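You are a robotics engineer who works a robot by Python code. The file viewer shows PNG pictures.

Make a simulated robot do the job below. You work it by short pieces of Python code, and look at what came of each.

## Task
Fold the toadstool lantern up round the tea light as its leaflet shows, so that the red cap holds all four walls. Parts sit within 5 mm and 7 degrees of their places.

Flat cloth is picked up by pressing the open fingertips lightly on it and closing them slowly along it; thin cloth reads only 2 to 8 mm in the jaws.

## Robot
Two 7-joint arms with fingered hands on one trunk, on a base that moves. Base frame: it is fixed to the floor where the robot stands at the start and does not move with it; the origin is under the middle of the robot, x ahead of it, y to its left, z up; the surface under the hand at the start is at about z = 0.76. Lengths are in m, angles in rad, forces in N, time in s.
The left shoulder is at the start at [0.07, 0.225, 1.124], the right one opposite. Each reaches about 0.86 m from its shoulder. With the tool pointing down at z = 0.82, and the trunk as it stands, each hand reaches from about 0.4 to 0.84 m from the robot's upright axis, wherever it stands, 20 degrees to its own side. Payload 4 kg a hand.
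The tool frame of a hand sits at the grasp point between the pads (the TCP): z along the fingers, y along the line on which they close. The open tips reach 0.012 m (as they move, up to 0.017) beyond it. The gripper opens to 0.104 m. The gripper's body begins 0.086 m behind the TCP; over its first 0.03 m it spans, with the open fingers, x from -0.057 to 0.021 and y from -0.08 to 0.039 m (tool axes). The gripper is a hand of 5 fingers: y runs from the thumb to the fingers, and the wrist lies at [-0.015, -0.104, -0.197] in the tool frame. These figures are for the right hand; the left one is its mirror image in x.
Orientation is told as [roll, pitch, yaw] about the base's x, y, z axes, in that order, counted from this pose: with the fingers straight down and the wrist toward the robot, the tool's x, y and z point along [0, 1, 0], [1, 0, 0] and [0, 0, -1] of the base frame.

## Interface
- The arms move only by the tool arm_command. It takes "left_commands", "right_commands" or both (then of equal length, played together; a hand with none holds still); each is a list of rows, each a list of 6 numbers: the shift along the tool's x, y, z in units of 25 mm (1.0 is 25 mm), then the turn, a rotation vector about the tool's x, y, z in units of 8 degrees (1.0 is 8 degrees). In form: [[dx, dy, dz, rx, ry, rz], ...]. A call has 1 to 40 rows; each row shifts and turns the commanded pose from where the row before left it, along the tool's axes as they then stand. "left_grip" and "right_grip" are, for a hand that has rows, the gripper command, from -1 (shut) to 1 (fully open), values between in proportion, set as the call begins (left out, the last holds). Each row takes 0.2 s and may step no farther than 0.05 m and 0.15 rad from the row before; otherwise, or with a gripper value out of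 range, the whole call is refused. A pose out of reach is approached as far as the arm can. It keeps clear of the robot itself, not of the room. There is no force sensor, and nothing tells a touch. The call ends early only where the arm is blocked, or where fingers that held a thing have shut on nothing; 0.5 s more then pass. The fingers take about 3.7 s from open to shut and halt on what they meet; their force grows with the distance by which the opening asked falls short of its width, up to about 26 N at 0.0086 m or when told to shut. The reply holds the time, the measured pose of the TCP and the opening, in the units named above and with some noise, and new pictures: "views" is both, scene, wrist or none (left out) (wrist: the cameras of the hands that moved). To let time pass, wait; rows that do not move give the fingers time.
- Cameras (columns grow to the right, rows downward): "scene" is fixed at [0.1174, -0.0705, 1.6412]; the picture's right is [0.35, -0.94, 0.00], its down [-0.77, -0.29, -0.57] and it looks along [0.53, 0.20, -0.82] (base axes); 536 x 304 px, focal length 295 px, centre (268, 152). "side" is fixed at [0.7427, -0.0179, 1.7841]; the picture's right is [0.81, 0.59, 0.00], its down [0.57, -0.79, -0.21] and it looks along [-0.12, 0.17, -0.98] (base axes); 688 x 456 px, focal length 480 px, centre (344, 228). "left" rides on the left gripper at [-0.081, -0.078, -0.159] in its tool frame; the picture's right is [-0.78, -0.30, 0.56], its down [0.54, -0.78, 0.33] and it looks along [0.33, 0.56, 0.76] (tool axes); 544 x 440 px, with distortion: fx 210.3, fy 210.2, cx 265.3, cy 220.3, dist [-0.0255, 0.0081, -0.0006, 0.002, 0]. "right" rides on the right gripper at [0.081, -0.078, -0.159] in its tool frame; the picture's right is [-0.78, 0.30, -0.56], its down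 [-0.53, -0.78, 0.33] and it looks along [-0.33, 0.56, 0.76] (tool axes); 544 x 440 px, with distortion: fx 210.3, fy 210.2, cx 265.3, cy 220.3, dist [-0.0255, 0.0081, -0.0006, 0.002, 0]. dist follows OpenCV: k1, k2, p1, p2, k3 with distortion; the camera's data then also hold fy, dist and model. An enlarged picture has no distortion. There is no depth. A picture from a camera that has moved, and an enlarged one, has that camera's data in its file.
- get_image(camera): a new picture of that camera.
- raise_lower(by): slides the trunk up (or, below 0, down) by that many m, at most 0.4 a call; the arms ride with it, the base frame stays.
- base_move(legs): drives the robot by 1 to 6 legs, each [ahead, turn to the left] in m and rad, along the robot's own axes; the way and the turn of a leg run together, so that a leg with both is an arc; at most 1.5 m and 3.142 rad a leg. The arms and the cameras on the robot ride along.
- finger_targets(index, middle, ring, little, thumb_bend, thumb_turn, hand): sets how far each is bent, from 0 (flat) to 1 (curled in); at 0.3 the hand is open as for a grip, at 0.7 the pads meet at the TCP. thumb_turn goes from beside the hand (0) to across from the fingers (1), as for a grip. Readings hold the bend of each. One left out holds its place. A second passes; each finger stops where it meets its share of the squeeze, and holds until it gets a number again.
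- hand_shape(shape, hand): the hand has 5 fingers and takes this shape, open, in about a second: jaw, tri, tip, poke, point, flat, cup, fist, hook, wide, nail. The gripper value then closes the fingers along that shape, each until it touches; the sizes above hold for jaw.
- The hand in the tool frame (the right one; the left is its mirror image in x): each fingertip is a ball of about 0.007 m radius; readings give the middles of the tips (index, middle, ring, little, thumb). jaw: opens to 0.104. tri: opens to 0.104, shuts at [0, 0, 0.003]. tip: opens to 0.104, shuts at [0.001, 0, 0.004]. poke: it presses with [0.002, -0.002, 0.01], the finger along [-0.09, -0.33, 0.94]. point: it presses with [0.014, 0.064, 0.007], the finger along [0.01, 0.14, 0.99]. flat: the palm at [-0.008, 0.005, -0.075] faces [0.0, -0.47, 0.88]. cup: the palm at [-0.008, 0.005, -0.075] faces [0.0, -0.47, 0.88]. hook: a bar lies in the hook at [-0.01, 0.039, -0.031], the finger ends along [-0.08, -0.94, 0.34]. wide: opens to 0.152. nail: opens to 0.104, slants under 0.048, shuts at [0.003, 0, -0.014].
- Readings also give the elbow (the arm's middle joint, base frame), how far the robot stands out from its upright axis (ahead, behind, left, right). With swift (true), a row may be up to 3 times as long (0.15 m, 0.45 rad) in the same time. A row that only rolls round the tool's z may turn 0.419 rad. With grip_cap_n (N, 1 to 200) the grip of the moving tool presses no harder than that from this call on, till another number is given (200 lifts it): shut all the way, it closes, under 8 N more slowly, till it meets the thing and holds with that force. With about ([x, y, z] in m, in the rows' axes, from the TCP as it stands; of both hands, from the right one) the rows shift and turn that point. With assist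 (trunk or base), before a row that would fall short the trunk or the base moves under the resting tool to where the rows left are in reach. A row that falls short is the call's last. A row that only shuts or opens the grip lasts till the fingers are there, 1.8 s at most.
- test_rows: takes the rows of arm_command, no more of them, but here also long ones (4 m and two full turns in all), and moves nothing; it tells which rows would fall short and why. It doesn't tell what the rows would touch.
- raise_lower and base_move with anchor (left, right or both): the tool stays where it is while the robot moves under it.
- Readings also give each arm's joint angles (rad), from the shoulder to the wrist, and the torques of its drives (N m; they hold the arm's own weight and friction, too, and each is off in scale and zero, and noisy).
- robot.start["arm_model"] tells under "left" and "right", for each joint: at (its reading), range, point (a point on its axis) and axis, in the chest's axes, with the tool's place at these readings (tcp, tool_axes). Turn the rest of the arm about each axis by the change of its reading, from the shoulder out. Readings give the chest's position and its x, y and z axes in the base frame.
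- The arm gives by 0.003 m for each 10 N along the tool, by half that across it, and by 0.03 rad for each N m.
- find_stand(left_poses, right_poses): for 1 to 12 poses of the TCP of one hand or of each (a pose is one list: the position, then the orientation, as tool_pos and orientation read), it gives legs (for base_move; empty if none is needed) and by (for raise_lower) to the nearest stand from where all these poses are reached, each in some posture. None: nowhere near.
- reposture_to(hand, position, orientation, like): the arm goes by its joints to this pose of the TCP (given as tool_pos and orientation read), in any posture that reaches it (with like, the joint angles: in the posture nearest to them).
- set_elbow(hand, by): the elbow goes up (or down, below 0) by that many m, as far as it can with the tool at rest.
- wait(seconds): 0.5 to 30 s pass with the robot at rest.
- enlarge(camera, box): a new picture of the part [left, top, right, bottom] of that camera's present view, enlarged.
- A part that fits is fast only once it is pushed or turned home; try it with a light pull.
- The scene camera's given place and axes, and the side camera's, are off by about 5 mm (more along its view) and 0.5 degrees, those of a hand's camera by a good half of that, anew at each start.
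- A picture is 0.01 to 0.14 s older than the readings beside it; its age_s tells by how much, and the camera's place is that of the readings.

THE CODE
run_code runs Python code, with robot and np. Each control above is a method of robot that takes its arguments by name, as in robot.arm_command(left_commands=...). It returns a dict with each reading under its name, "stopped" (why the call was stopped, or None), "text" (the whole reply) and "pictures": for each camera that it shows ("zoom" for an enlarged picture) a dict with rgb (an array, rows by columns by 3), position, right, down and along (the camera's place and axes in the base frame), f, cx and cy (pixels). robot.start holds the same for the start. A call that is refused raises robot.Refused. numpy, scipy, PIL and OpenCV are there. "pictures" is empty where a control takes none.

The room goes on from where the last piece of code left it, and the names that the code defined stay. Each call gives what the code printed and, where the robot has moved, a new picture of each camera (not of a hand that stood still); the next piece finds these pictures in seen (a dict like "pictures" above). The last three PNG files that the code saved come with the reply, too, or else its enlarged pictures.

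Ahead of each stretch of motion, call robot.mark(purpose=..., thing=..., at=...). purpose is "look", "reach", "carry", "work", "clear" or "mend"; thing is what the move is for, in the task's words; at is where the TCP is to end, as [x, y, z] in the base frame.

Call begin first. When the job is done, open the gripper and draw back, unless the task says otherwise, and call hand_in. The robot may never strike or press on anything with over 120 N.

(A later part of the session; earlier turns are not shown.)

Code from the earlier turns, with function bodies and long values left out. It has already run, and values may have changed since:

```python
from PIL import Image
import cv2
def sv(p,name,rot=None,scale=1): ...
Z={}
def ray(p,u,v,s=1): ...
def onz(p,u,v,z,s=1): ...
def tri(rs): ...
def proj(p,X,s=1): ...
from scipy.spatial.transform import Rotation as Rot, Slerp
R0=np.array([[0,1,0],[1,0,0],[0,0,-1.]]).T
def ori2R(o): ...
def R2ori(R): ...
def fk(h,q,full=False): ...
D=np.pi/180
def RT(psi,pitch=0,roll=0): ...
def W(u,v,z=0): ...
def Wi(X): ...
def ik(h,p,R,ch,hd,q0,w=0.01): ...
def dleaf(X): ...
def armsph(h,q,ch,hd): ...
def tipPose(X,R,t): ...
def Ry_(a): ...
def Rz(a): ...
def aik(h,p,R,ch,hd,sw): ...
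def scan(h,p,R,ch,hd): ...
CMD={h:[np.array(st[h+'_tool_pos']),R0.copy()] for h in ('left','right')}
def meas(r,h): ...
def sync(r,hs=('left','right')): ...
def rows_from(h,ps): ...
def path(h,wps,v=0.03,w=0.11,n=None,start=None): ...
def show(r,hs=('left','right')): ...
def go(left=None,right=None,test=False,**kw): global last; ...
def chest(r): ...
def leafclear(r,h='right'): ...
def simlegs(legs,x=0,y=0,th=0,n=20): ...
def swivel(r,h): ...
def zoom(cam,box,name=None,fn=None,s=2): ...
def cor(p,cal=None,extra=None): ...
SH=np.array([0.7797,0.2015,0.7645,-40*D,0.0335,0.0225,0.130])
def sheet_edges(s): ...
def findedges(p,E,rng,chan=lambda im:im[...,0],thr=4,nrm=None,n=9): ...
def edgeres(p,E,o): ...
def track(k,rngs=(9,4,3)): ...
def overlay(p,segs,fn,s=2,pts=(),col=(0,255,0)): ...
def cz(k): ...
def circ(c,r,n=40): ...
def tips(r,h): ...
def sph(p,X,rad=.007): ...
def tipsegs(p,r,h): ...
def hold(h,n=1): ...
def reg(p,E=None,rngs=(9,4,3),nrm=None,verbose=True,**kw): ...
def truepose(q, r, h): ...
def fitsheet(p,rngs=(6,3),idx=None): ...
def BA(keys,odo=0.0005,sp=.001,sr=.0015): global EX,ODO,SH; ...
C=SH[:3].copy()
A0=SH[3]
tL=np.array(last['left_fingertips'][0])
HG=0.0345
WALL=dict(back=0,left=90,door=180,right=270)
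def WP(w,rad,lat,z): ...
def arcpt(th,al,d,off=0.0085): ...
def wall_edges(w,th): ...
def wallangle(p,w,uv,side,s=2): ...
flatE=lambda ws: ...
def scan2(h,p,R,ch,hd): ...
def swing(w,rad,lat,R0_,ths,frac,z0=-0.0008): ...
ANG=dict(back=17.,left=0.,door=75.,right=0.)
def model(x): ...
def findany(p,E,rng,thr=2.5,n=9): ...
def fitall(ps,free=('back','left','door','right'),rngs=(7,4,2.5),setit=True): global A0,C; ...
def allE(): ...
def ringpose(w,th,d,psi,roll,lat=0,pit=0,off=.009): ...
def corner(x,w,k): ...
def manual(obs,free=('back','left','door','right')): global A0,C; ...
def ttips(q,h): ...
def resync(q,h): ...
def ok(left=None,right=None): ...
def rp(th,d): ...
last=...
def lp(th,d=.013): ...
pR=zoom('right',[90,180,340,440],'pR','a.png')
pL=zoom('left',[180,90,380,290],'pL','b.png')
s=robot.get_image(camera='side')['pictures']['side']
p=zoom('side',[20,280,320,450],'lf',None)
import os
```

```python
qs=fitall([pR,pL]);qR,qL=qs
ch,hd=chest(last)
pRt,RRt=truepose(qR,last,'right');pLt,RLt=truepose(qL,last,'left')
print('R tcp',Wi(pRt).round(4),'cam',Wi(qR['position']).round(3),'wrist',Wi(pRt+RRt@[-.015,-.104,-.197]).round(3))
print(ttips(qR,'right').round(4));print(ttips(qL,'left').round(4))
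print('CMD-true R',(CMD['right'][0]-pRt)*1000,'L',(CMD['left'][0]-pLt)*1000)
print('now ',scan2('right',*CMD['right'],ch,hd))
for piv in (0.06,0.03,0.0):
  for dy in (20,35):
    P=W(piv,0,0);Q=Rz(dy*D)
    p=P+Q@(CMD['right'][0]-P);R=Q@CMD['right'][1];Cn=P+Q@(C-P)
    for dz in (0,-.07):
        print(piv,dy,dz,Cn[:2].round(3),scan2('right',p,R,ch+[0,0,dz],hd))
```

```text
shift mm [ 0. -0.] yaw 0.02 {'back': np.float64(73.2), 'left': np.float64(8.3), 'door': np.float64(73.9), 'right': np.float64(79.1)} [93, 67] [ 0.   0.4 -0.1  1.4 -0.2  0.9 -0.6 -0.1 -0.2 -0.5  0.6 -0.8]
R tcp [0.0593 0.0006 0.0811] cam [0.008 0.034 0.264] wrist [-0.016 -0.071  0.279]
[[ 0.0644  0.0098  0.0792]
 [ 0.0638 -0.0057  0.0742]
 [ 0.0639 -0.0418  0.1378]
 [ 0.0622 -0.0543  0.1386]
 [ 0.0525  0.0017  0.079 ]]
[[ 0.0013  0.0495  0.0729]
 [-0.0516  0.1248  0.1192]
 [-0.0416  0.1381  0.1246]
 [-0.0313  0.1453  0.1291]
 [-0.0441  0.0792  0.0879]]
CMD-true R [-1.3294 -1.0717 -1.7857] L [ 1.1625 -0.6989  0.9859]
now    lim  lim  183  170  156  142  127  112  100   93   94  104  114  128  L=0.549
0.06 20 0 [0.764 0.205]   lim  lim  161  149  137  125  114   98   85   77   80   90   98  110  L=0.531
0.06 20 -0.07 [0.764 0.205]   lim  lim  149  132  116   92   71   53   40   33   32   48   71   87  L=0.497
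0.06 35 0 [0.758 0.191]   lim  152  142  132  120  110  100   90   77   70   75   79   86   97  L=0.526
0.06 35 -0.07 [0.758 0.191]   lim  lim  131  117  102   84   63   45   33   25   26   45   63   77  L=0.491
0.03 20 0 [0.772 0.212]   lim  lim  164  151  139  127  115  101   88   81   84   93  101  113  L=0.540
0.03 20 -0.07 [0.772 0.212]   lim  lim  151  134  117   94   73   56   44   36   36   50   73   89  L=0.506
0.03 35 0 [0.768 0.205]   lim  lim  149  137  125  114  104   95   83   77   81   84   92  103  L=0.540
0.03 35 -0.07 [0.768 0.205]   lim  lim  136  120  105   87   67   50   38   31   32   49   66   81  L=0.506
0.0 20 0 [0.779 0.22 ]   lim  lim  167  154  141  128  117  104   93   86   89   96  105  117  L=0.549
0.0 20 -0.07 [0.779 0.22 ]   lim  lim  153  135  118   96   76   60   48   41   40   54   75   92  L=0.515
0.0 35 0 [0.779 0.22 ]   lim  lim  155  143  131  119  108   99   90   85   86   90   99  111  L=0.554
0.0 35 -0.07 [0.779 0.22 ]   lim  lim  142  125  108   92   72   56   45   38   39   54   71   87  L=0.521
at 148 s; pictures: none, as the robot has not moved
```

```python
s=dict(robot.get_image(camera='side')['pictures']['side']);s['cam']='side';sc=cor(s)
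TE=[onz(sc,864,386,C[2]-.0015,2),onz(sc,1003,786,C[2]-.0015,2)];te=(TE[1]-TE[0]);te/=np.linalg.norm(te);tn=np.array([-te[1],te[0],0]);print(TE,np.arctan2(te[1],te[0])/D,(TE[0]-C)@tn)
WB=[onz(sc,800,0,0.0,2),onz(sc,1040,672,0.0,2)];print('room wall base',[(w-TE[0])@tn for w in WB])
Cs,As=C.copy(),A0
def best(h,p,R,ch,hd):
    b=None
    for sw in range(-20,120,10):
        r=aik(h,p,R,ch,hd,sw*D)
        if r is None: return 'far'
        if b is None or r[1]>b[1]: b=(sw,r[1],np.linalg.norm(r[4]-r[2]),(r[4]-TE[0])@tn)
    return 'sw%d m%.2f L%.3f out%.2f'%b
C=np.array([.768,.200,C[2]]);A0=-18*D
for dz in (0,-.04,-.07):
  print('dz',dz)
  for pit in (30,40):
    for hh in (50,60,70):
        R=RT(A0/D-hh,pit,0);o=[]
        for th,d in ((8,.02),(135,.014)):
            a,z=arcpt(th,50,d);o.append(best('left',*tipPose(WP('left',a,-.012,z),R,tL),ch+[0,0,dz],hd))
        print(pit,hh,o)
  print('drag',best('left',*tipPose(W(-.015,0,.0225),RT(A0/D-65,10,0),tL),ch+[0,0,dz],hd))
C,A0=Cs,As
print('drag now',best('left',*tipPose(W(0,0,.0225),RT(A0/D-62,10,0),tL),ch,hd))
```

```text
[array([0.7345, 0.3371, 0.7592]), array([1.0835, 0.0671, 0.7592])] -37.72425842268234 0.06566091913772679
room wall base [np.float64(0.34545458158136466), np.float64(0.33713321225010373)]
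dz 0
30 50 ['sw-20 m0.41 L0.633 out0.18', 'sw40 m0.89 L0.524 out0.05']
30 60 ['far', 'sw40 m0.88 L0.550 out0.08']
30 70 ['far', 'sw50 m0.85 L0.579 out0.11']
40 50 ['far', 'sw30 m0.76 L0.558 out0.05']
40 60 ['far', 'sw30 m0.76 L0.584 out0.09']
40 70 ['far', 'sw40 m0.69 L0.612 out0.11']
drag sw70 m1.09 L0.525 out0.07
dz -0.04
30 50 ['sw30 m0.79 L0.603 out0.18', 'sw50 m0.97 L0.492 out0.05']
30 60 ['sw0 m0.45 L0.631 out0.21', 'sw50 m0.92 L0.521 out0.08']
30 70 ['far', 'sw50 m0.90 L0.550 out0.11']
40 50 ['sw-20 m0.32 L0.637 out0.19', 'sw40 m0.79 L0.525 out0.05']
40 60 ['far', 'sw40 m0.81 L0.553 out0.09']
40 70 ['far', 'sw40 m0.73 L0.582 out0.11']
drag sw60 m1.02 L0.497 out0.07
dz -0.07
30 50 ['sw40 m0.88 L0.581 out0.18', 'sw40 m0.89 L0.470 out0.05']
30 60 ['sw50 m0.72 L0.610 out0.21', 'sw50 m0.97 L0.499 out0.08']
30 70 ['far', 'sw50 m0.92 L0.530 out0.11']
40 50 ['sw30 m0.67 L0.614 out0.19', 'sw40 m0.85 L0.501 out0.05']
40 60 ['far', 'sw40 m0.85 L0.531 out0.09']
40 70 ['far', 'sw40 m0.76 L0.561 out0.11']
drag sw50 m0.92 L0.477 out0.07
drag now sw60 m0.60 L0.621 out0.13
at 148 s; pictures: none, as the robot has not moved
```

```python
for z in (.095,.105): print(Wi(onz(qR,715,342,C[2]+z,2)).round(4))
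for z in (.125,.14): print(Wi(onz(qR,790,400,C[2]+z,2)).round(4))
def Ry2(a): return Rot.from_rotvec(Rz(A0)@np.array([0,1.,0])*a).as_matrix()
Cn=np.array([.768,.200,C[2]]);An=-18*D
Hb=W(HG,0,0)
wr=[]
for f in (.25,.5,.75,1):
    Q=Ry2(-3.0*D*f);p=Hb+Q@(pRt-Hb);R=RRt
    Y=Rz((An-A0)*f);Cf=C+(Cn-C)*f
    wr.append((Cf+Y@(p-C)+[0,0,.0003],Y@R))
PR=path('right',wr,v=.008,w=.05)
XL=Cn+Rz(An)@np.array([-.003,.018,.05])
PL=path('left',[tipPose(XL,RT(An/D-66,10,0),tL)],n=len(PR))
print(Rot.from_matrix(CMD['left'][1]@R0.T).as_euler('ZYX')/D, Wi(CMD['left'][0]+CMD['left'][1]@tL))
ok(left=PL,right=PR)
```

```text
[ 0.0403 -0.0035  0.095 ]
[ 0.0384 -0.0013  0.105 ]
[ 0.0305 -0.0153  0.125 ]
[ 0.028 -0.01   0.14 ]
[-99.6496   0.6      0.    ] [-0.0187  0.0596  0.0617]
17 rows: every row is in reach
at 148 s; pictures: scene, side
```

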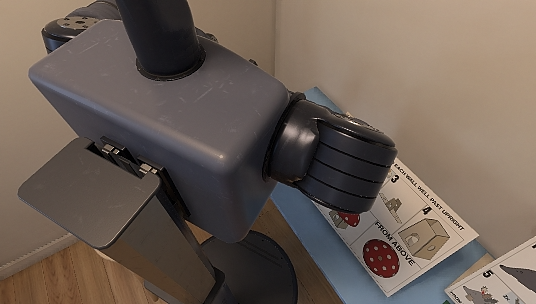

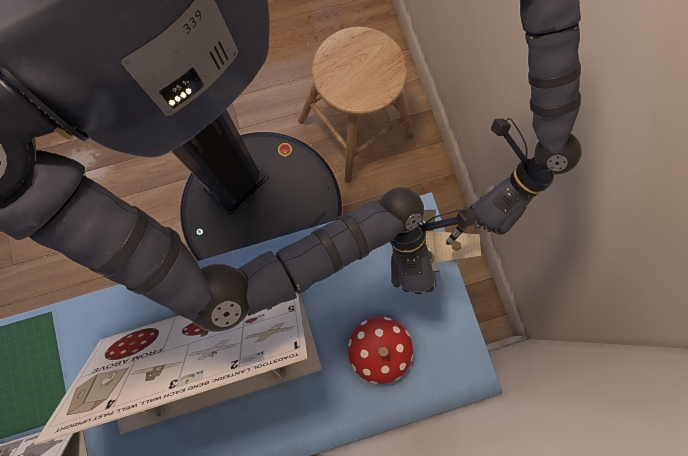

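```python
robot.mark(purpose='mend',thing='tea light',at=[float(x) for x in PL[-1][0]])
r=robot.hand_shape(shape='point',hand='left');last=r
r=go(left=PL,right=PR)
C,A0=Cn.copy(),An;ANG['back']=76.2
pR=zoom('right',[90,180,340,440]);pL=zoom('left',[180,90,380,290])
qR,qL=fitall([pR,pL])
overlay(qR,allE()+circ(W(.015,.003,.0155),.019),'a.png');overlay(qL,allE()+circ(W(.015,.003,.0155),.019),'b.png')
```

```text
t 152.6 stopped None chest [0.3005, 0.143, 1.3299]
left pos [0.7781 0.2816 0.797 ] err mm [-0.2  0.6 -2.8] rot err deg [-0.05 -0.29 -0.06] w 0.0963 point bend [0.29, 1.0, 1.0, 1.0, 0.98, 0.87]
   q [1.005, 0.857, -1.908, 1.365, -0.403, 0.443, 1.223] tq [12.4, 4.64, 5.29, 1.51, 0.29, 0.11, -0.01] elbow [0.6218, 0.5633, 1.202]
   tips [[-0.0131, 0.063, -0.0011], [0.0082, -0.0072, -0.0578], [0.0247, -0.01, -0.0631], [0.0371, -0.0082, -0.0676], [-0.0179, 0.0313, -0.0269]]
right pos [0.8217 0.1843 0.8443] err mm [1.2 0.7 1. ] rot err deg [-0.25 -0.03  0.05] w 0.0001 tri bend [0.7, 0.7, 1.0, 1.0, 0.7, 1.0]
   q [0.901, 0.072, -1.587, 1.292, 0.391, -1.091, 1.752] tq [13.07, -3.52, 5.54, 5.85, -0.29, 0.07, -0.27] elbow [0.5973, -0.1273, 1.123]
   tips [[0.0083, 0.0056, 0.0036], [-0.0094, 0.004, 0.005], [-0.025, -0.0046, -0.0663], [-0.0368, -0.0068, -0.0702], [0.0004, -0.0064, 0.0033]]
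shift mm [-3.3  3.9] yaw -2.82 {'back': np.float64(74.0), 'left': np.float64(7.3), 'door': np.float64(72.9), 'right': np.float64(79.1)} [72, 56] [ 0.5  0.5  0.1 -0.2 -1.9  0.7  0.4  1.   0.4 -1.1  2.3 -1.6]
at 153 s; pictures: scene, right, left, side, a.png, b.png
```

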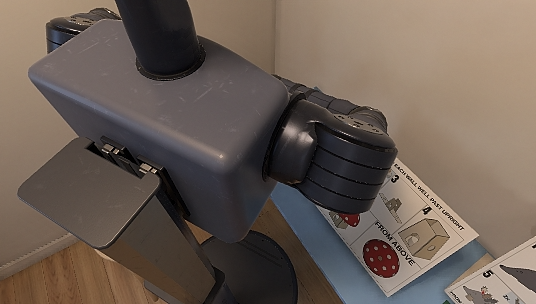

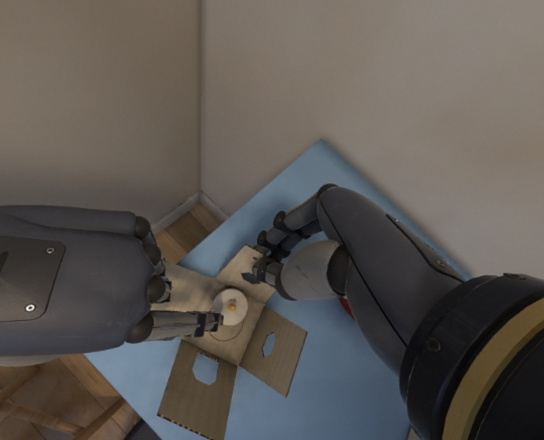

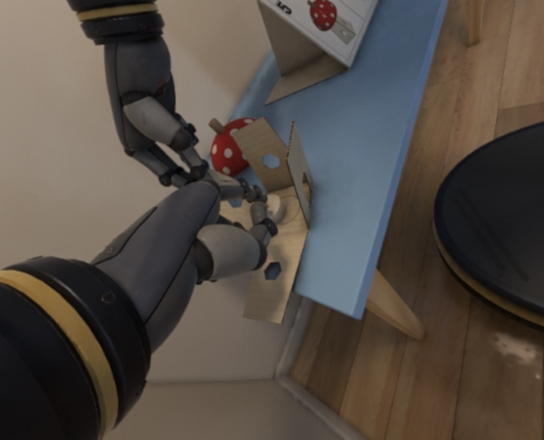

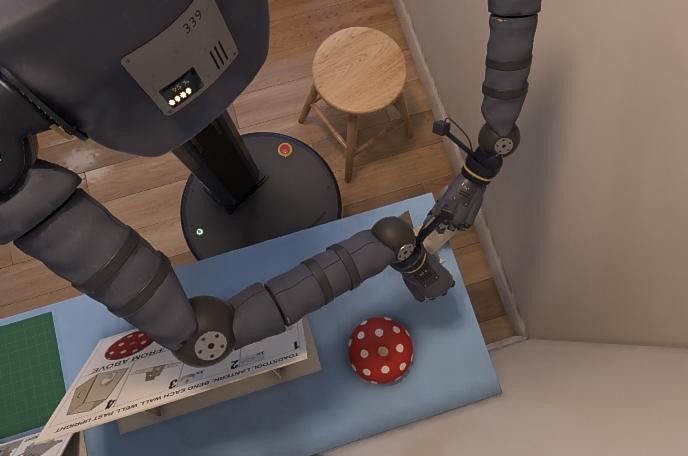

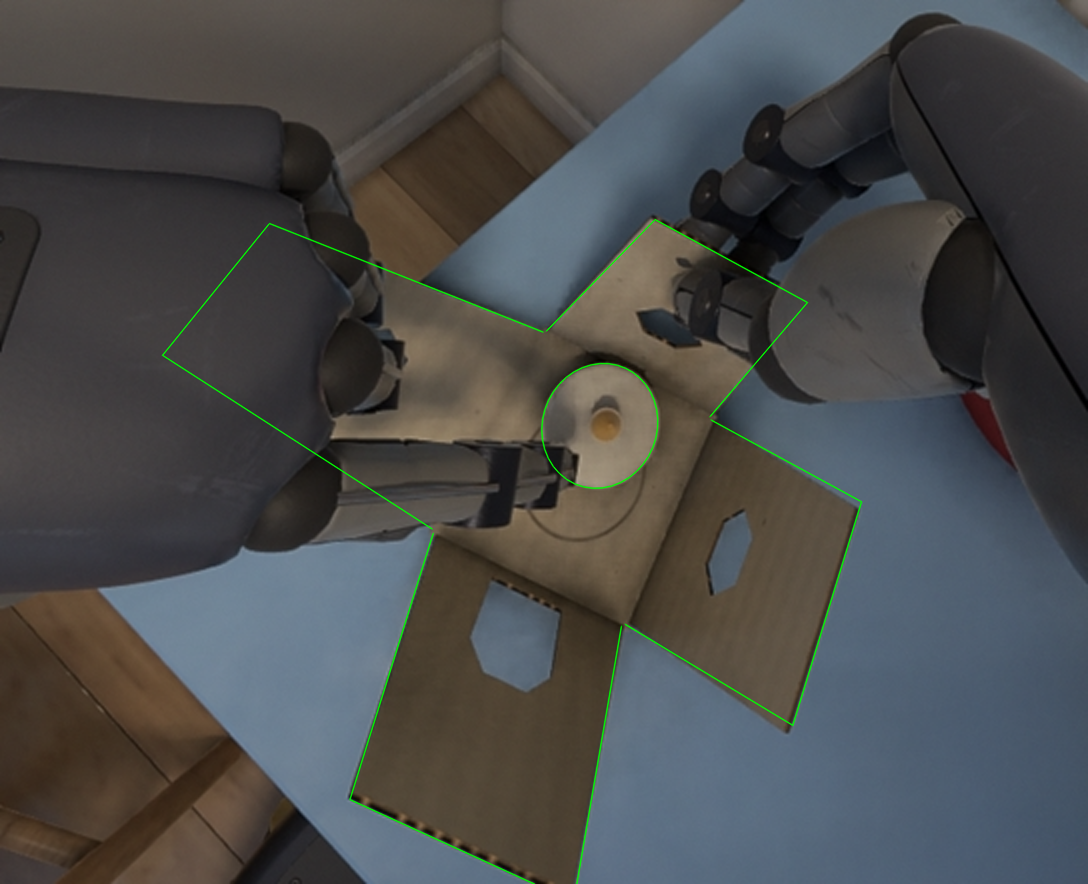

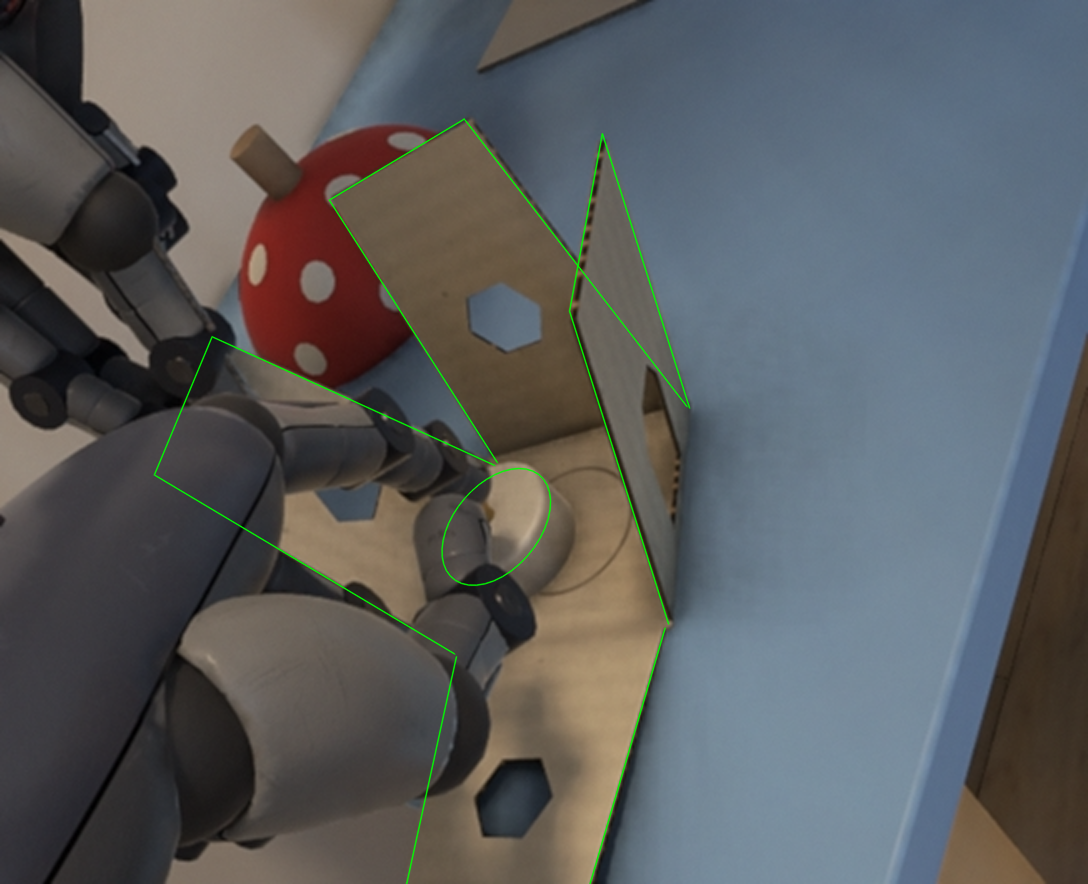

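```python
robot.mark(purpose='reach',thing='left wall of the lantern',at=[float(x) for x in CMD['left'][0]])
r=robot.raise_lower(by=-0.05,anchor='both');last=r;show(r);ch,hd=chest(r)
pR=zoom('right',[90,180,340,440]);pL=zoom('left',[180,90,380,290])
qR,qL=fitall([pR,pL])
overlay(qR,allE()+circ(W(.015,.003,.0155),.019),'a.png');overlay(qL,allE()+circ(W(.015,.003,.0155),.019),'b.png')
print(ttips(qR,'right').round(4));print(ttips(qL,'left').round(4))
print(scan2('right',*CMD['right'],ch,hd),swivel(r,'right') if True else '')
```

```text
t 154.0 stopped None chest [0.3012, 0.1433, 1.2807]
left pos [0.7778 0.282  0.7977] err mm [-0.5  1.  -2.1] rot err deg [-0.05 -0.29 -0.06] w 0.0963 point bend [0.29, 1.0, 1.0, 1.0, 0.98, 0.87]
   q [1.178, 0.934, -2.023, 1.531, -0.443, 0.405, 1.342] tq [12.57, 2.52, 6.28, 0.8, 0.41, 0.19, -0.11] elbow [0.6254, 0.5812, 1.1894]
   tips [[-0.0131, 0.063, -0.0011], [0.0082, -0.0072, -0.0578], [0.0247, -0.01, -0.0631], [0.0371, -0.0082, -0.0676], [-0.0179, 0.0313, -0.0269]]
right pos [0.8235 0.1832 0.8452] err mm [ 3.  -0.4  1.9] rot err deg [-0.11  0.05 -0.08] w 0.0001 tri bend [0.7, 0.7, 1.0, 1.0, 0.7, 1.0]
   q [0.967, 0.106, -1.55, 1.429, 0.45, -1.206, 1.745] tq [12.51, -4.03, 5.93, 5.87, -0.41, 0.16, -0.33] elbow [0.6052, -0.1396, 1.0912]
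   tips [[0.0083, 0.0056, 0.0036], [-0.0094, 0.004, 0.005], [-0.025, -0.0046, -0.0663], [-0.0368, -0.0068, -0.0702], [0.0004, -0.0064, 0.0033]]
shift mm [ 0.8 -0.8] yaw 0.02 {'back': np.float64(73.7), 'left': np.float64(6.9), 'door': np.float64(72.0), 'right': np.float64(78.9)} [67, 60] [ 0.1  0.6 -0.5 -0.2 -2.1  0.9  0.3  1.1  1.2 -1.5  2.4 -1.7]
[[ 0.0644  0.0104  0.0827]
 [ 0.0632 -0.0064  0.0767]
 [ 0.0664 -0.0412  0.1413]
 [ 0.0652 -0.0537  0.1421]
 [ 0.0529  0.0018  0.0825]]
[[-0.0008  0.0166  0.0471]
 [-0.0174  0.0967  0.0908]
 [-0.0044  0.1074  0.0956]
 [ 0.0071  0.1121  0.1004]
 [-0.0212  0.0463  0.067 ]]
  lim  lim  141  127  112   98   78   62   49   41   44   61   74   89  L=0.509 79
at 154 s; pictures: scene, side, a.png, b.png
```

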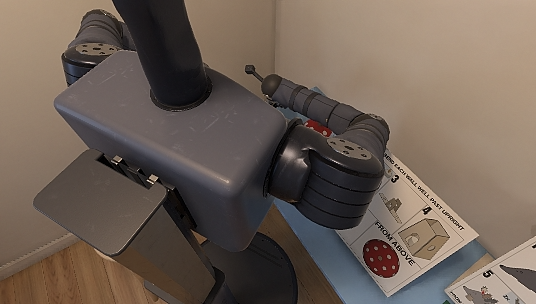

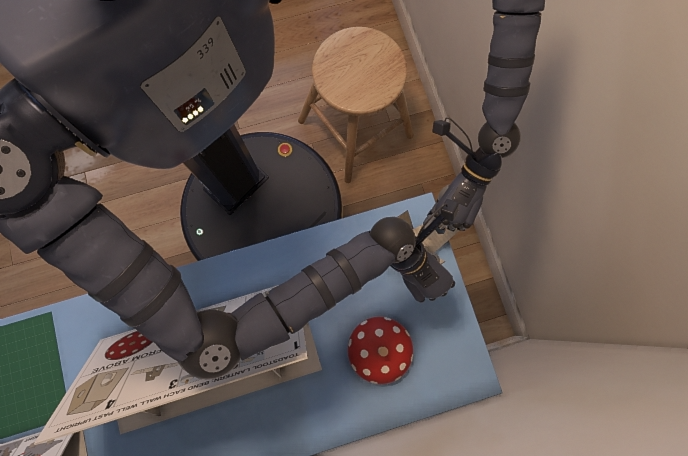

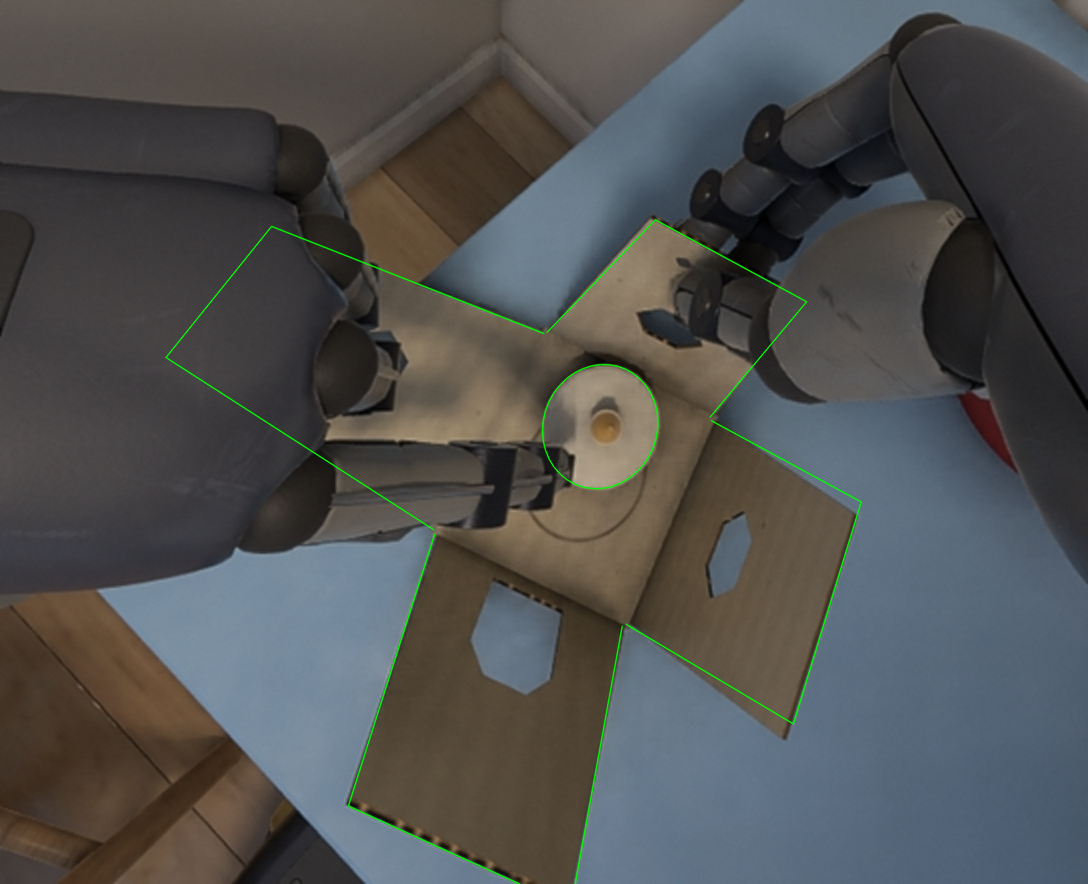

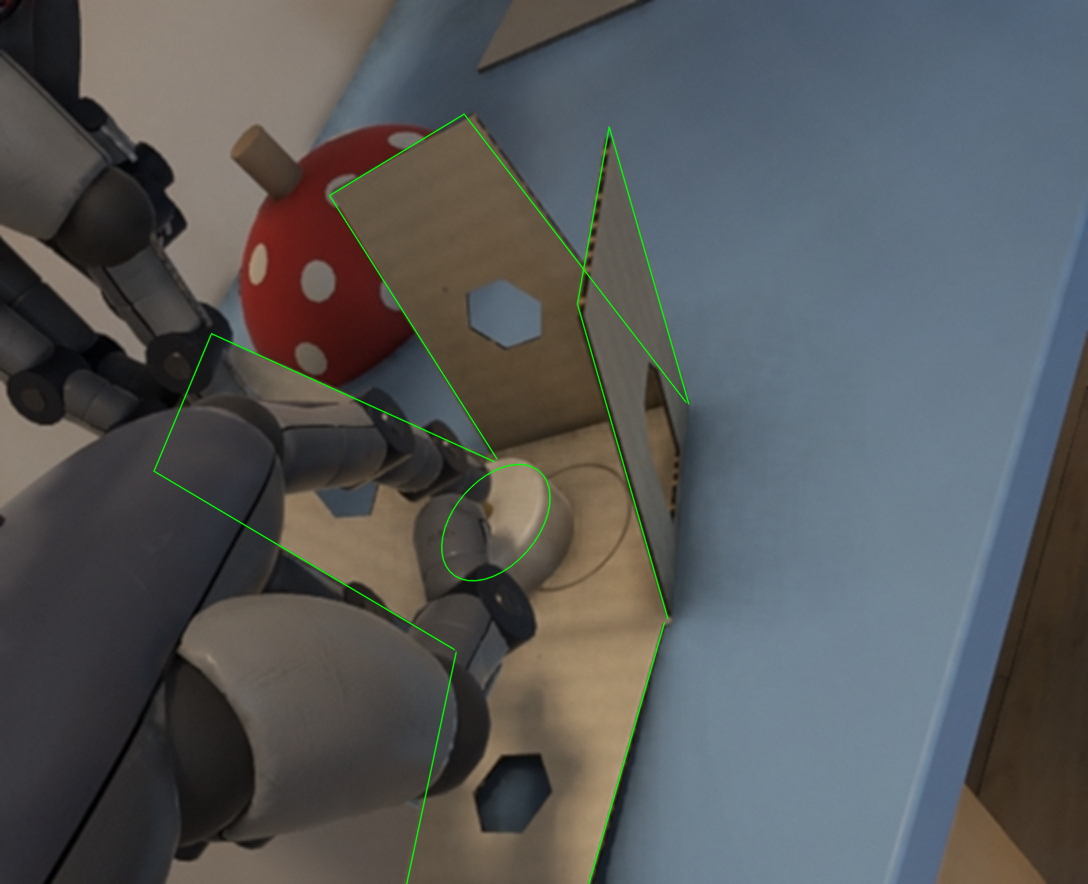

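```python
resync(qL,'left');resync(qR,'right')
tL=np.array(last['left_fingertips'][0])
RLd=RT(A0/D-60,12,0)
PL=path('left',[tipPose(W(.017,.022,.044),RLd,tL),tipPose(W(.029,.014,.036),RLd,tL),tipPose(W(.0295,.0065,.027),RLd,tL)],v=.006)
p0,R0r=CMD['right'];uu=Rz(A0)@np.array([1.,0,0]);vv=Rz(A0)@np.array([0,1.,0]);zz=np.array([0,0,1.])
PR=path('right',[(p0-.0038*zz-.001*uu,R0r),(p0-.0036*zz-.004*uu,R0r)],n=len(PL)-3)
robot.mark(purpose='mend',thing='tea light',at=[float(x) for x in PL[-1][0]])
if ok(left=PL,right=PR):
    r=go(left=PL,right=PR)
    ANG.update(back=76,door=73.9,left=8)
    pR=zoom('right',[90,180,340,440]);pL=zoom('left',[180,90,380,290])
    qR,qL=fitall([pR,pL])
    tl=ttips(qL,'left');print(ttips(qR,'right').round(4));print(tl.round(4))
    ex=circ(W(.015,.003,.0155),.019)
    overlay(qR,allE()+ex+sph(qR,W(*tl[0])),'a.png');overlay(qL,allE()+ex+sph(qL,W(*tl[0])),'b.png')
```

```text
11 rows: every row is in reach
t 156.4 stopped None chest [0.3012, 0.1432, 1.2807]
left pos [0.7979 0.2608 0.7752] err mm [-1.6 -1.2  1.7] rot err deg [-0.01 -0.12 -0.02] w 0.0963 point bend [0.29, 1.0, 1.0, 1.0, 0.98, 0.87]
   q [1.073, 0.848, -1.925, 1.401, -0.374, 0.403, 1.292] tq [13.51, 4.11, 6.29, 0.9, 0.41, 0.14, 0.0] elbow [0.6328, 0.5619, 1.1658]
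   tips [[-0.0131, 0.063, -0.0011], [0.0082, -0.0072, -0.0578], [0.0247, -0.01, -0.0631], [0.0371, -0.0082, -0.0676], [-0.0179, 0.0313, -0.0269]]
right pos [0.8179 0.1858 0.842 ] err mm [-1.   0.9  0.3] rot err deg [-0.13 -0.02  0.01] w 0.0001 tri bend [0.7, 0.7, 1.0, 1.0, 0.7, 1.0]
   q [0.956, 0.106, -1.553, 1.435, 0.438, -1.208, 1.752] tq [12.72, -3.31, 5.87, 5.84, -0.3, 0.01, -0.37] elbow [0.606, -0.1397, 1.0912]
   tips [[0.0083, 0.0056, 0.0036], [-0.0094, 0.004, 0.005], [-0.025, -0.0046, -0.0663], [-0.0368, -0.0068, -0.0702], [0.0004, -0.0064, 0.0033]]
shift mm [-3.5 -0.1] yaw -0.07 {'back': np.float64(74.5), 'left': np.float64(8.8), 'door': np.float64(75.0), 'right': np.float64(79.0)} [71, 54] [ 0.4  0.2  1.2  1.5  0.5  0.2 -0.3 -0.  -1.2  0.7  0.3 -1. ]
[[ 0.0634  0.0105  0.0785]
 [ 0.0623 -0.0062  0.0725]
 [ 0.0654 -0.0409  0.1372]
 [ 0.0642 -0.0535  0.1379]
 [ 0.0519  0.0019  0.0782]]
[[0.0314 0.0053 0.0296]
 [0.0094 0.0856 0.0704]
 [0.0218 0.0972 0.075 ]
 [0.0329 0.1027 0.0798]
 [0.009  0.0344 0.0482]]
at 156 s; pictures: scene, right, left, side, a.png, b.png
```

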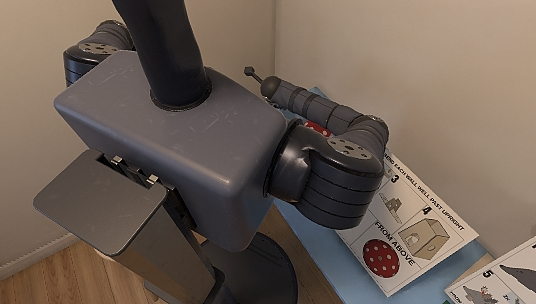

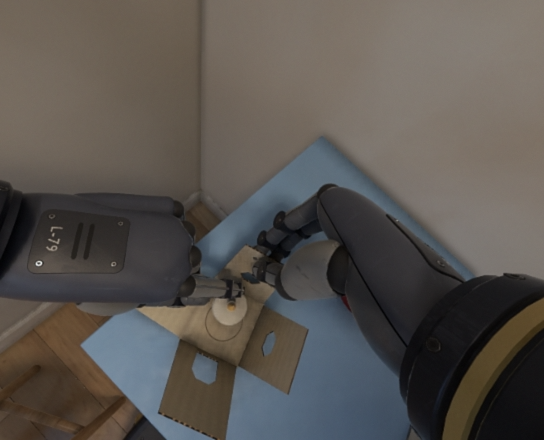

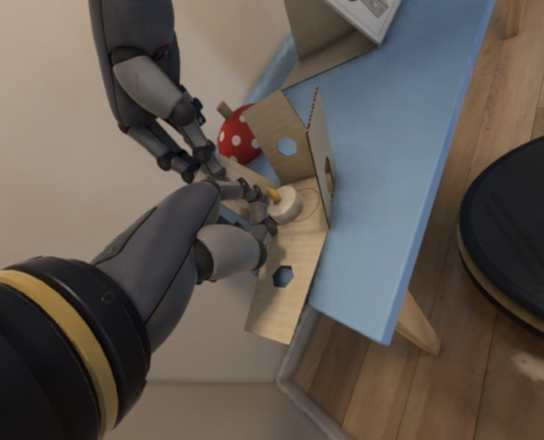

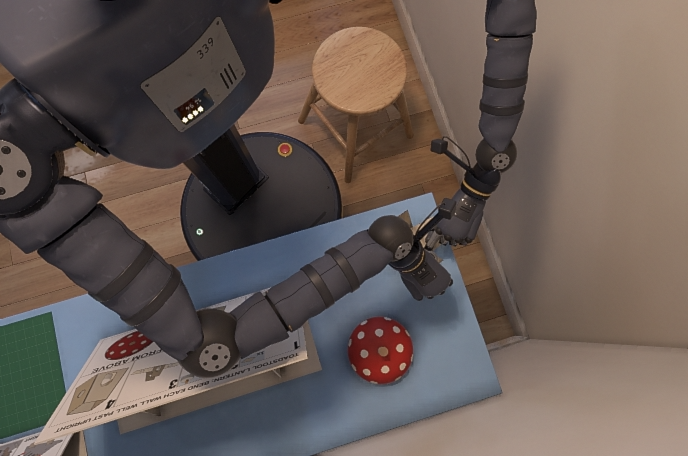

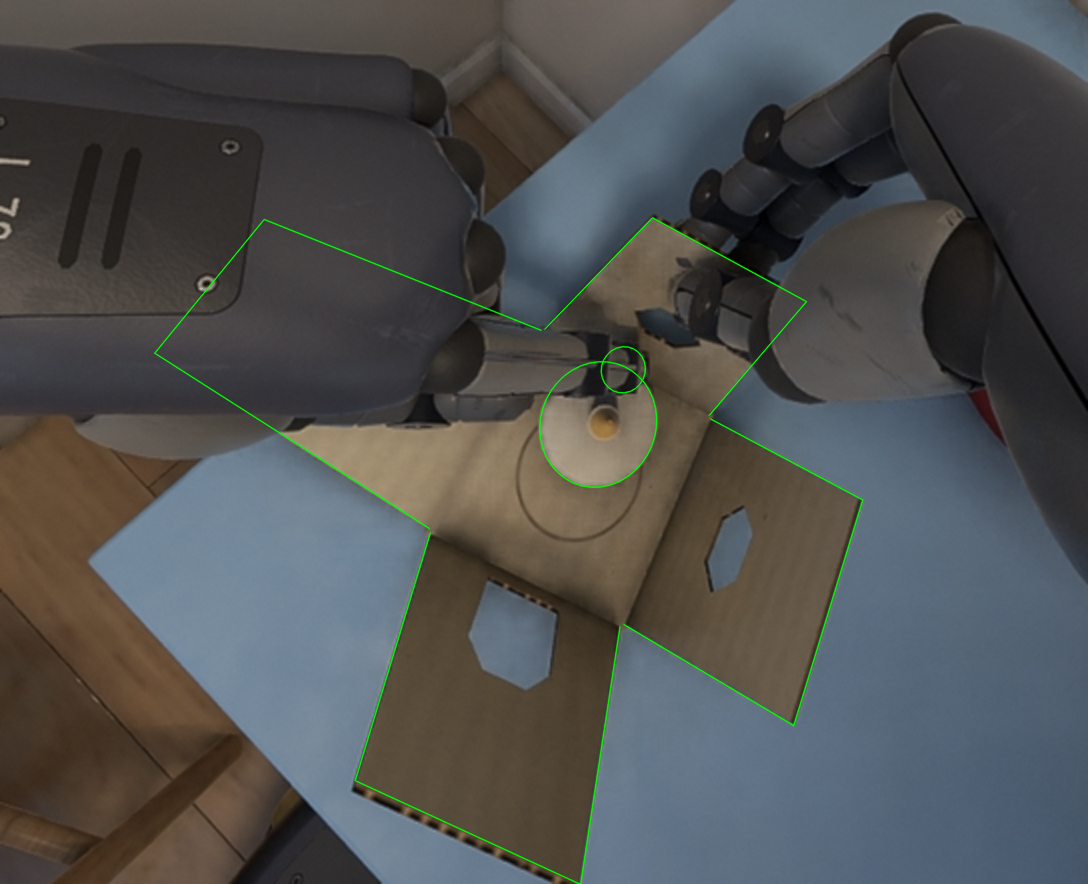

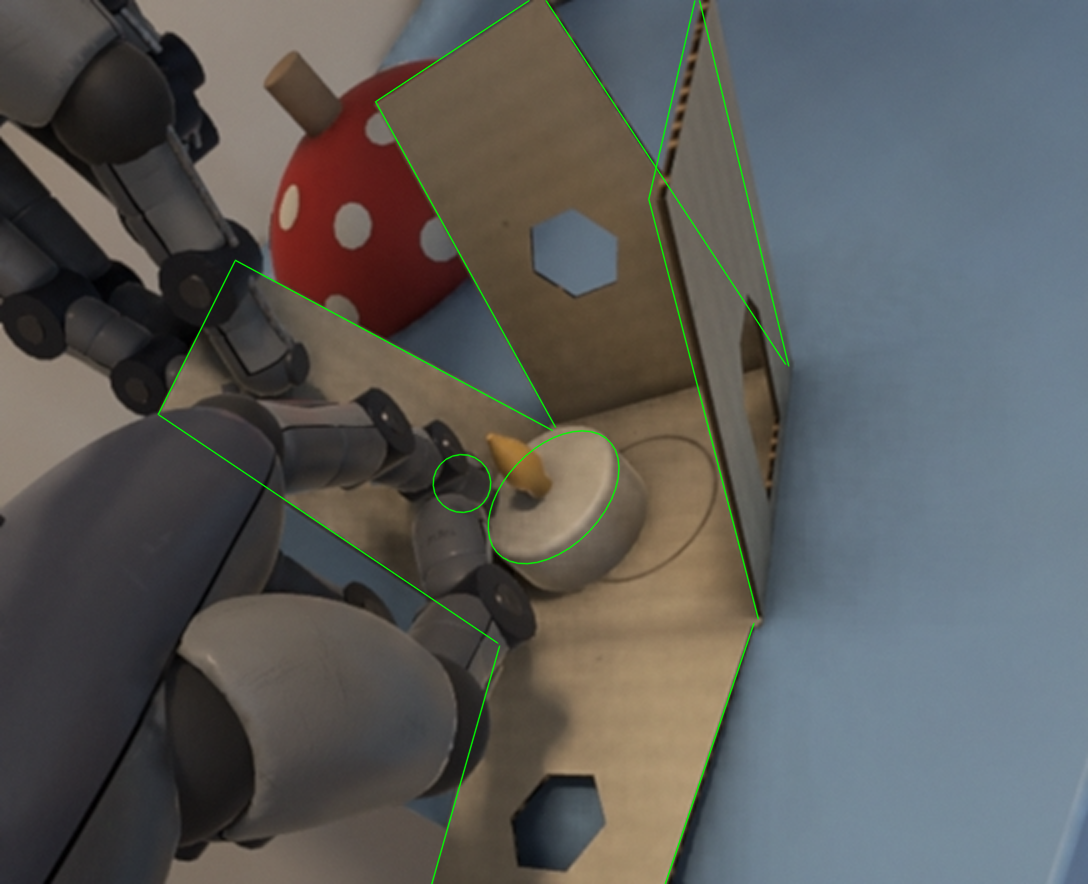

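```python
resync(qL,'left')
RLd=CMD['left'][1]
PL=path('left',[tipPose(W(.0285,.0052,.0245),RLd,tL),tipPose(W(.0235,.0043,.024),RLd,tL),tipPose(W(.012,.0022,.024),RLd,tL)],v=.003)
p0,R0r=CMD['right']
PR=path('right',[(p0-.0007*zz-.0002*uu,R0r)],n=2)
robot.mark(purpose='mend',thing='tea light',at=[float(x) for x in PL[-1][0]])
def look(tea=(0,0),bR=[90,180,340,440],bL=[180,90,380,290],free=('back','left','door','right')):
    global pR,pL,qR,qL
    pR=zoom('right',bR);pL=zoom('left',bL)
    qR,qL=fitall([pR,pL],free=free)
    tl=ttips(qL,'left');print('R tips',ttips(qR,'right')[[0,1,4]].round(4).tolist());print('L tips',tl[[0,4]].round(4).tolist())
    ex=circ(W(*tea,.0155),.019)
    overlay(qR,allE()+ex+sph(qR,W(*tl[0])),'a.png');overlay(qL,allE()+ex+sph(qL,W(*tl[0])),'b.png')
if ok(left=PL,right=PR):
    r=go(left=PL,right=PR)
    ANG.update(door=73.4)
    look()
```

```text
11 rows: every row is in reach
t 158.7 stopped None chest [0.3008, 0.1431, 1.2807]
left pos [0.7798 0.2652 0.7718] err mm [ 1.5 -0.2  1.3] rot err deg [-0.15  0.08  0.08] w 0.0 point bend [0.29, 1.0, 1.0, 1.0, 0.98, 0.87]
   q [1.042, 0.883, -1.916, 1.457, -0.375, 0.37, 1.265] tq [11.23, 4.07, 5.03, 1.22, 0.12, 0.12, -0.1] elbow [0.6216, 0.5687, 1.1624]
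   tips [[-0.0136, 0.0629, -0.0002], [0.0082, -0.0072, -0.0578], [0.0247, -0.01, -0.0631], [0.0371, -0.0082, -0.0676], [-0.0179, 0.0313, -0.0269]]
right pos [0.8178 0.1845 0.8412] err mm [-0.9 -0.5  0.2] rot err deg [-0.13 -0.02  0.01] w 0.0001 tri bend [0.7, 0.71, 1.0, 1.0, 0.7, 1.0]
   q [0.955, 0.106, -1.553, 1.433, 0.436, -1.206, 1.751] tq [12.18, -3.98, 5.6, 5.87, -0.22, 0.12, -0.31] elbow [0.606, -0.1397, 1.0912]
   tips [[0.0083, 0.0056, 0.0036], [-0.007, 0.0045, 0.0045], [-0.025, -0.0046, -0.0663], [-0.0368, -0.0068, -0.0702], [0.0002, -0.0072, 0.004]]
shift mm [-1.4  0.6] yaw -0.31 {'back': np.float64(74.0), 'left': np.float64(9.8), 'door': np.float64(74.0), 'right': np.float64(79.0)} [73, 60] [-0.  -0.   0.1  1.8  1.  -0.6 -0.9 -0.8 -1.   0.9  1.3 -0.7]
R tips [[0.0647, 0.0095, 0.0786], [0.0642, -0.005, 0.0737], [0.0524, 0.0008, 0.0778]]
L tips [[0.0142, 0.0015, 0.026], [-0.0079, 0.0308, 0.0455]]
at 159 s; pictures: scene, left, side, a.png, b.png
```

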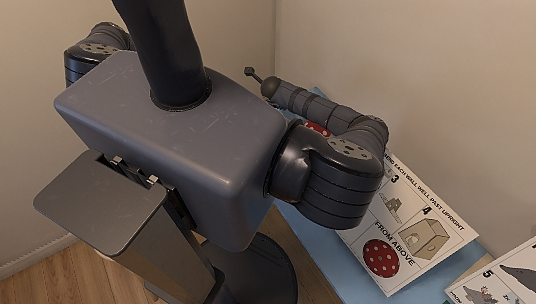

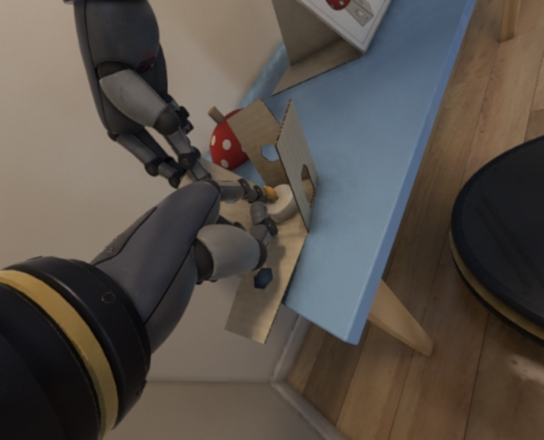

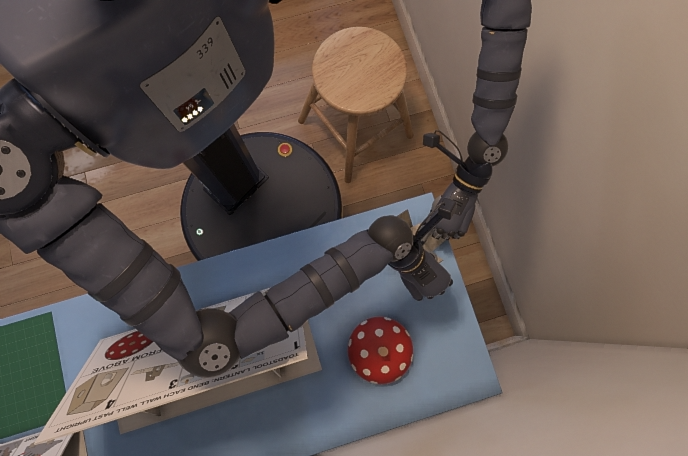

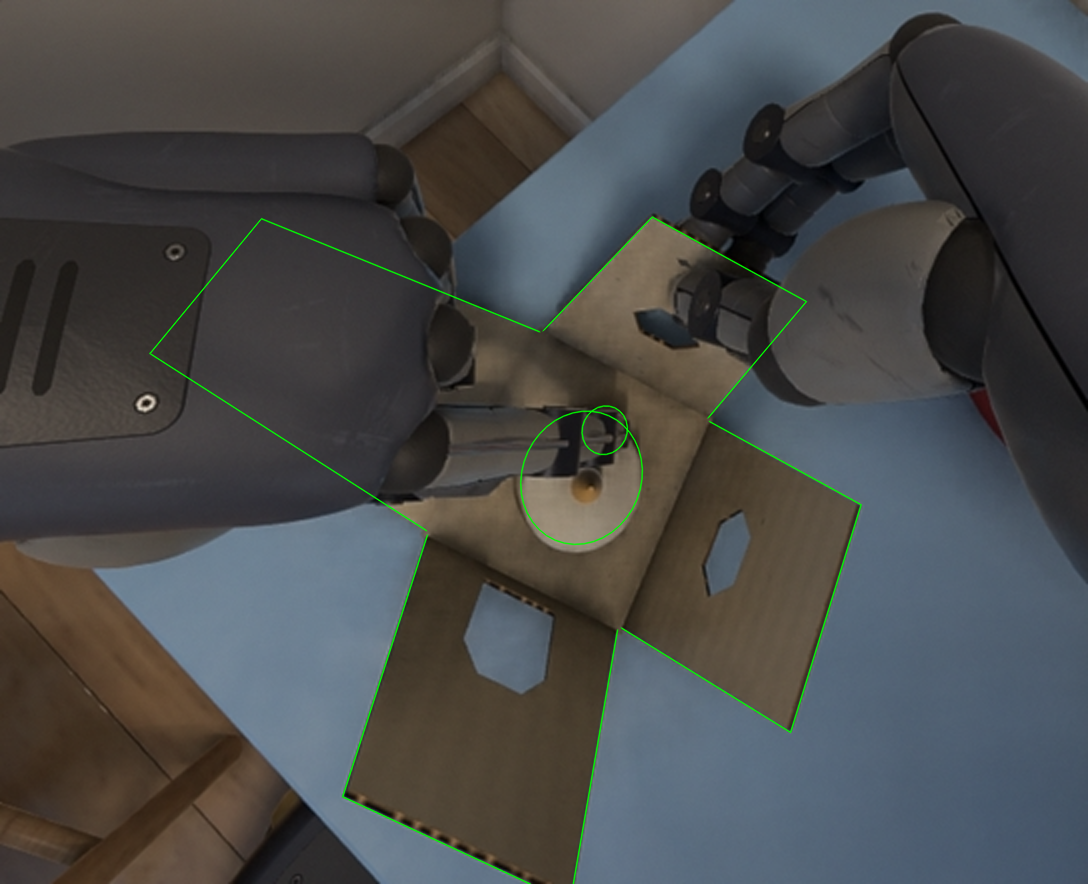

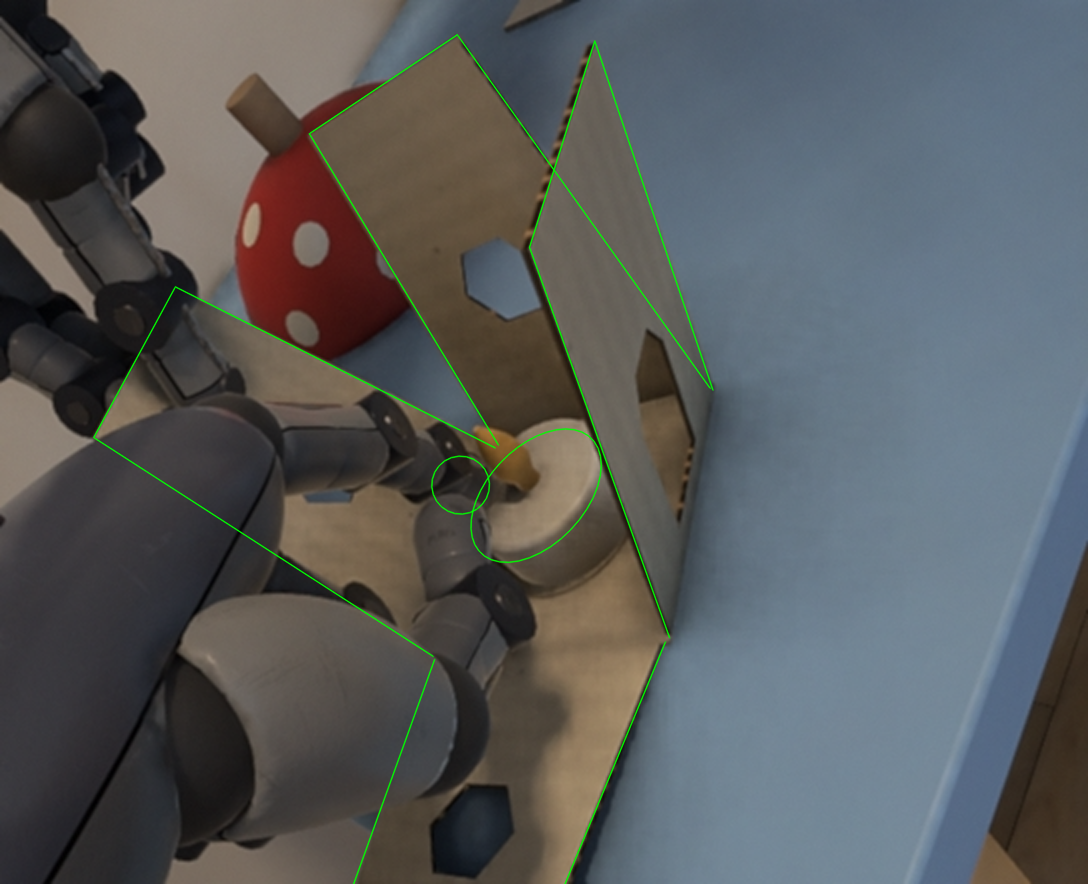

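```python
def rez(q,box):
    p=zoom(q['cam'],box);a=cor(q['raw']);Ma=np.c_[a['right'],a['down'],a['along']];Mb=np.c_[q['right'],q['down'],q['along']];dR=Mb@Ma.T
    b=cor(p);o=dict(b);o.update(position=q['position'],right=dR@b['right'],down=dR@b['down'],along=dR@b['along'],raw=p);return o
zL=rez(qL,[235,160,325,240]);zR=rez(qR,[180,280,275,360])
for z_,fn in ((zL,'a.png'),(zR,'b.png')):
    overlay(z_,circ(W(-.002,.001,.0155),.019)+circ(W(-.002,.001,.0),.019)+circ(W(-.002,.001,.018),.019)+sph(z_,W(*ttips(qL,'left')[0])),fn,pts=[W(-.002,.001,.039)])
```

```text
at 159 s; pictures: a.png, b.png
```

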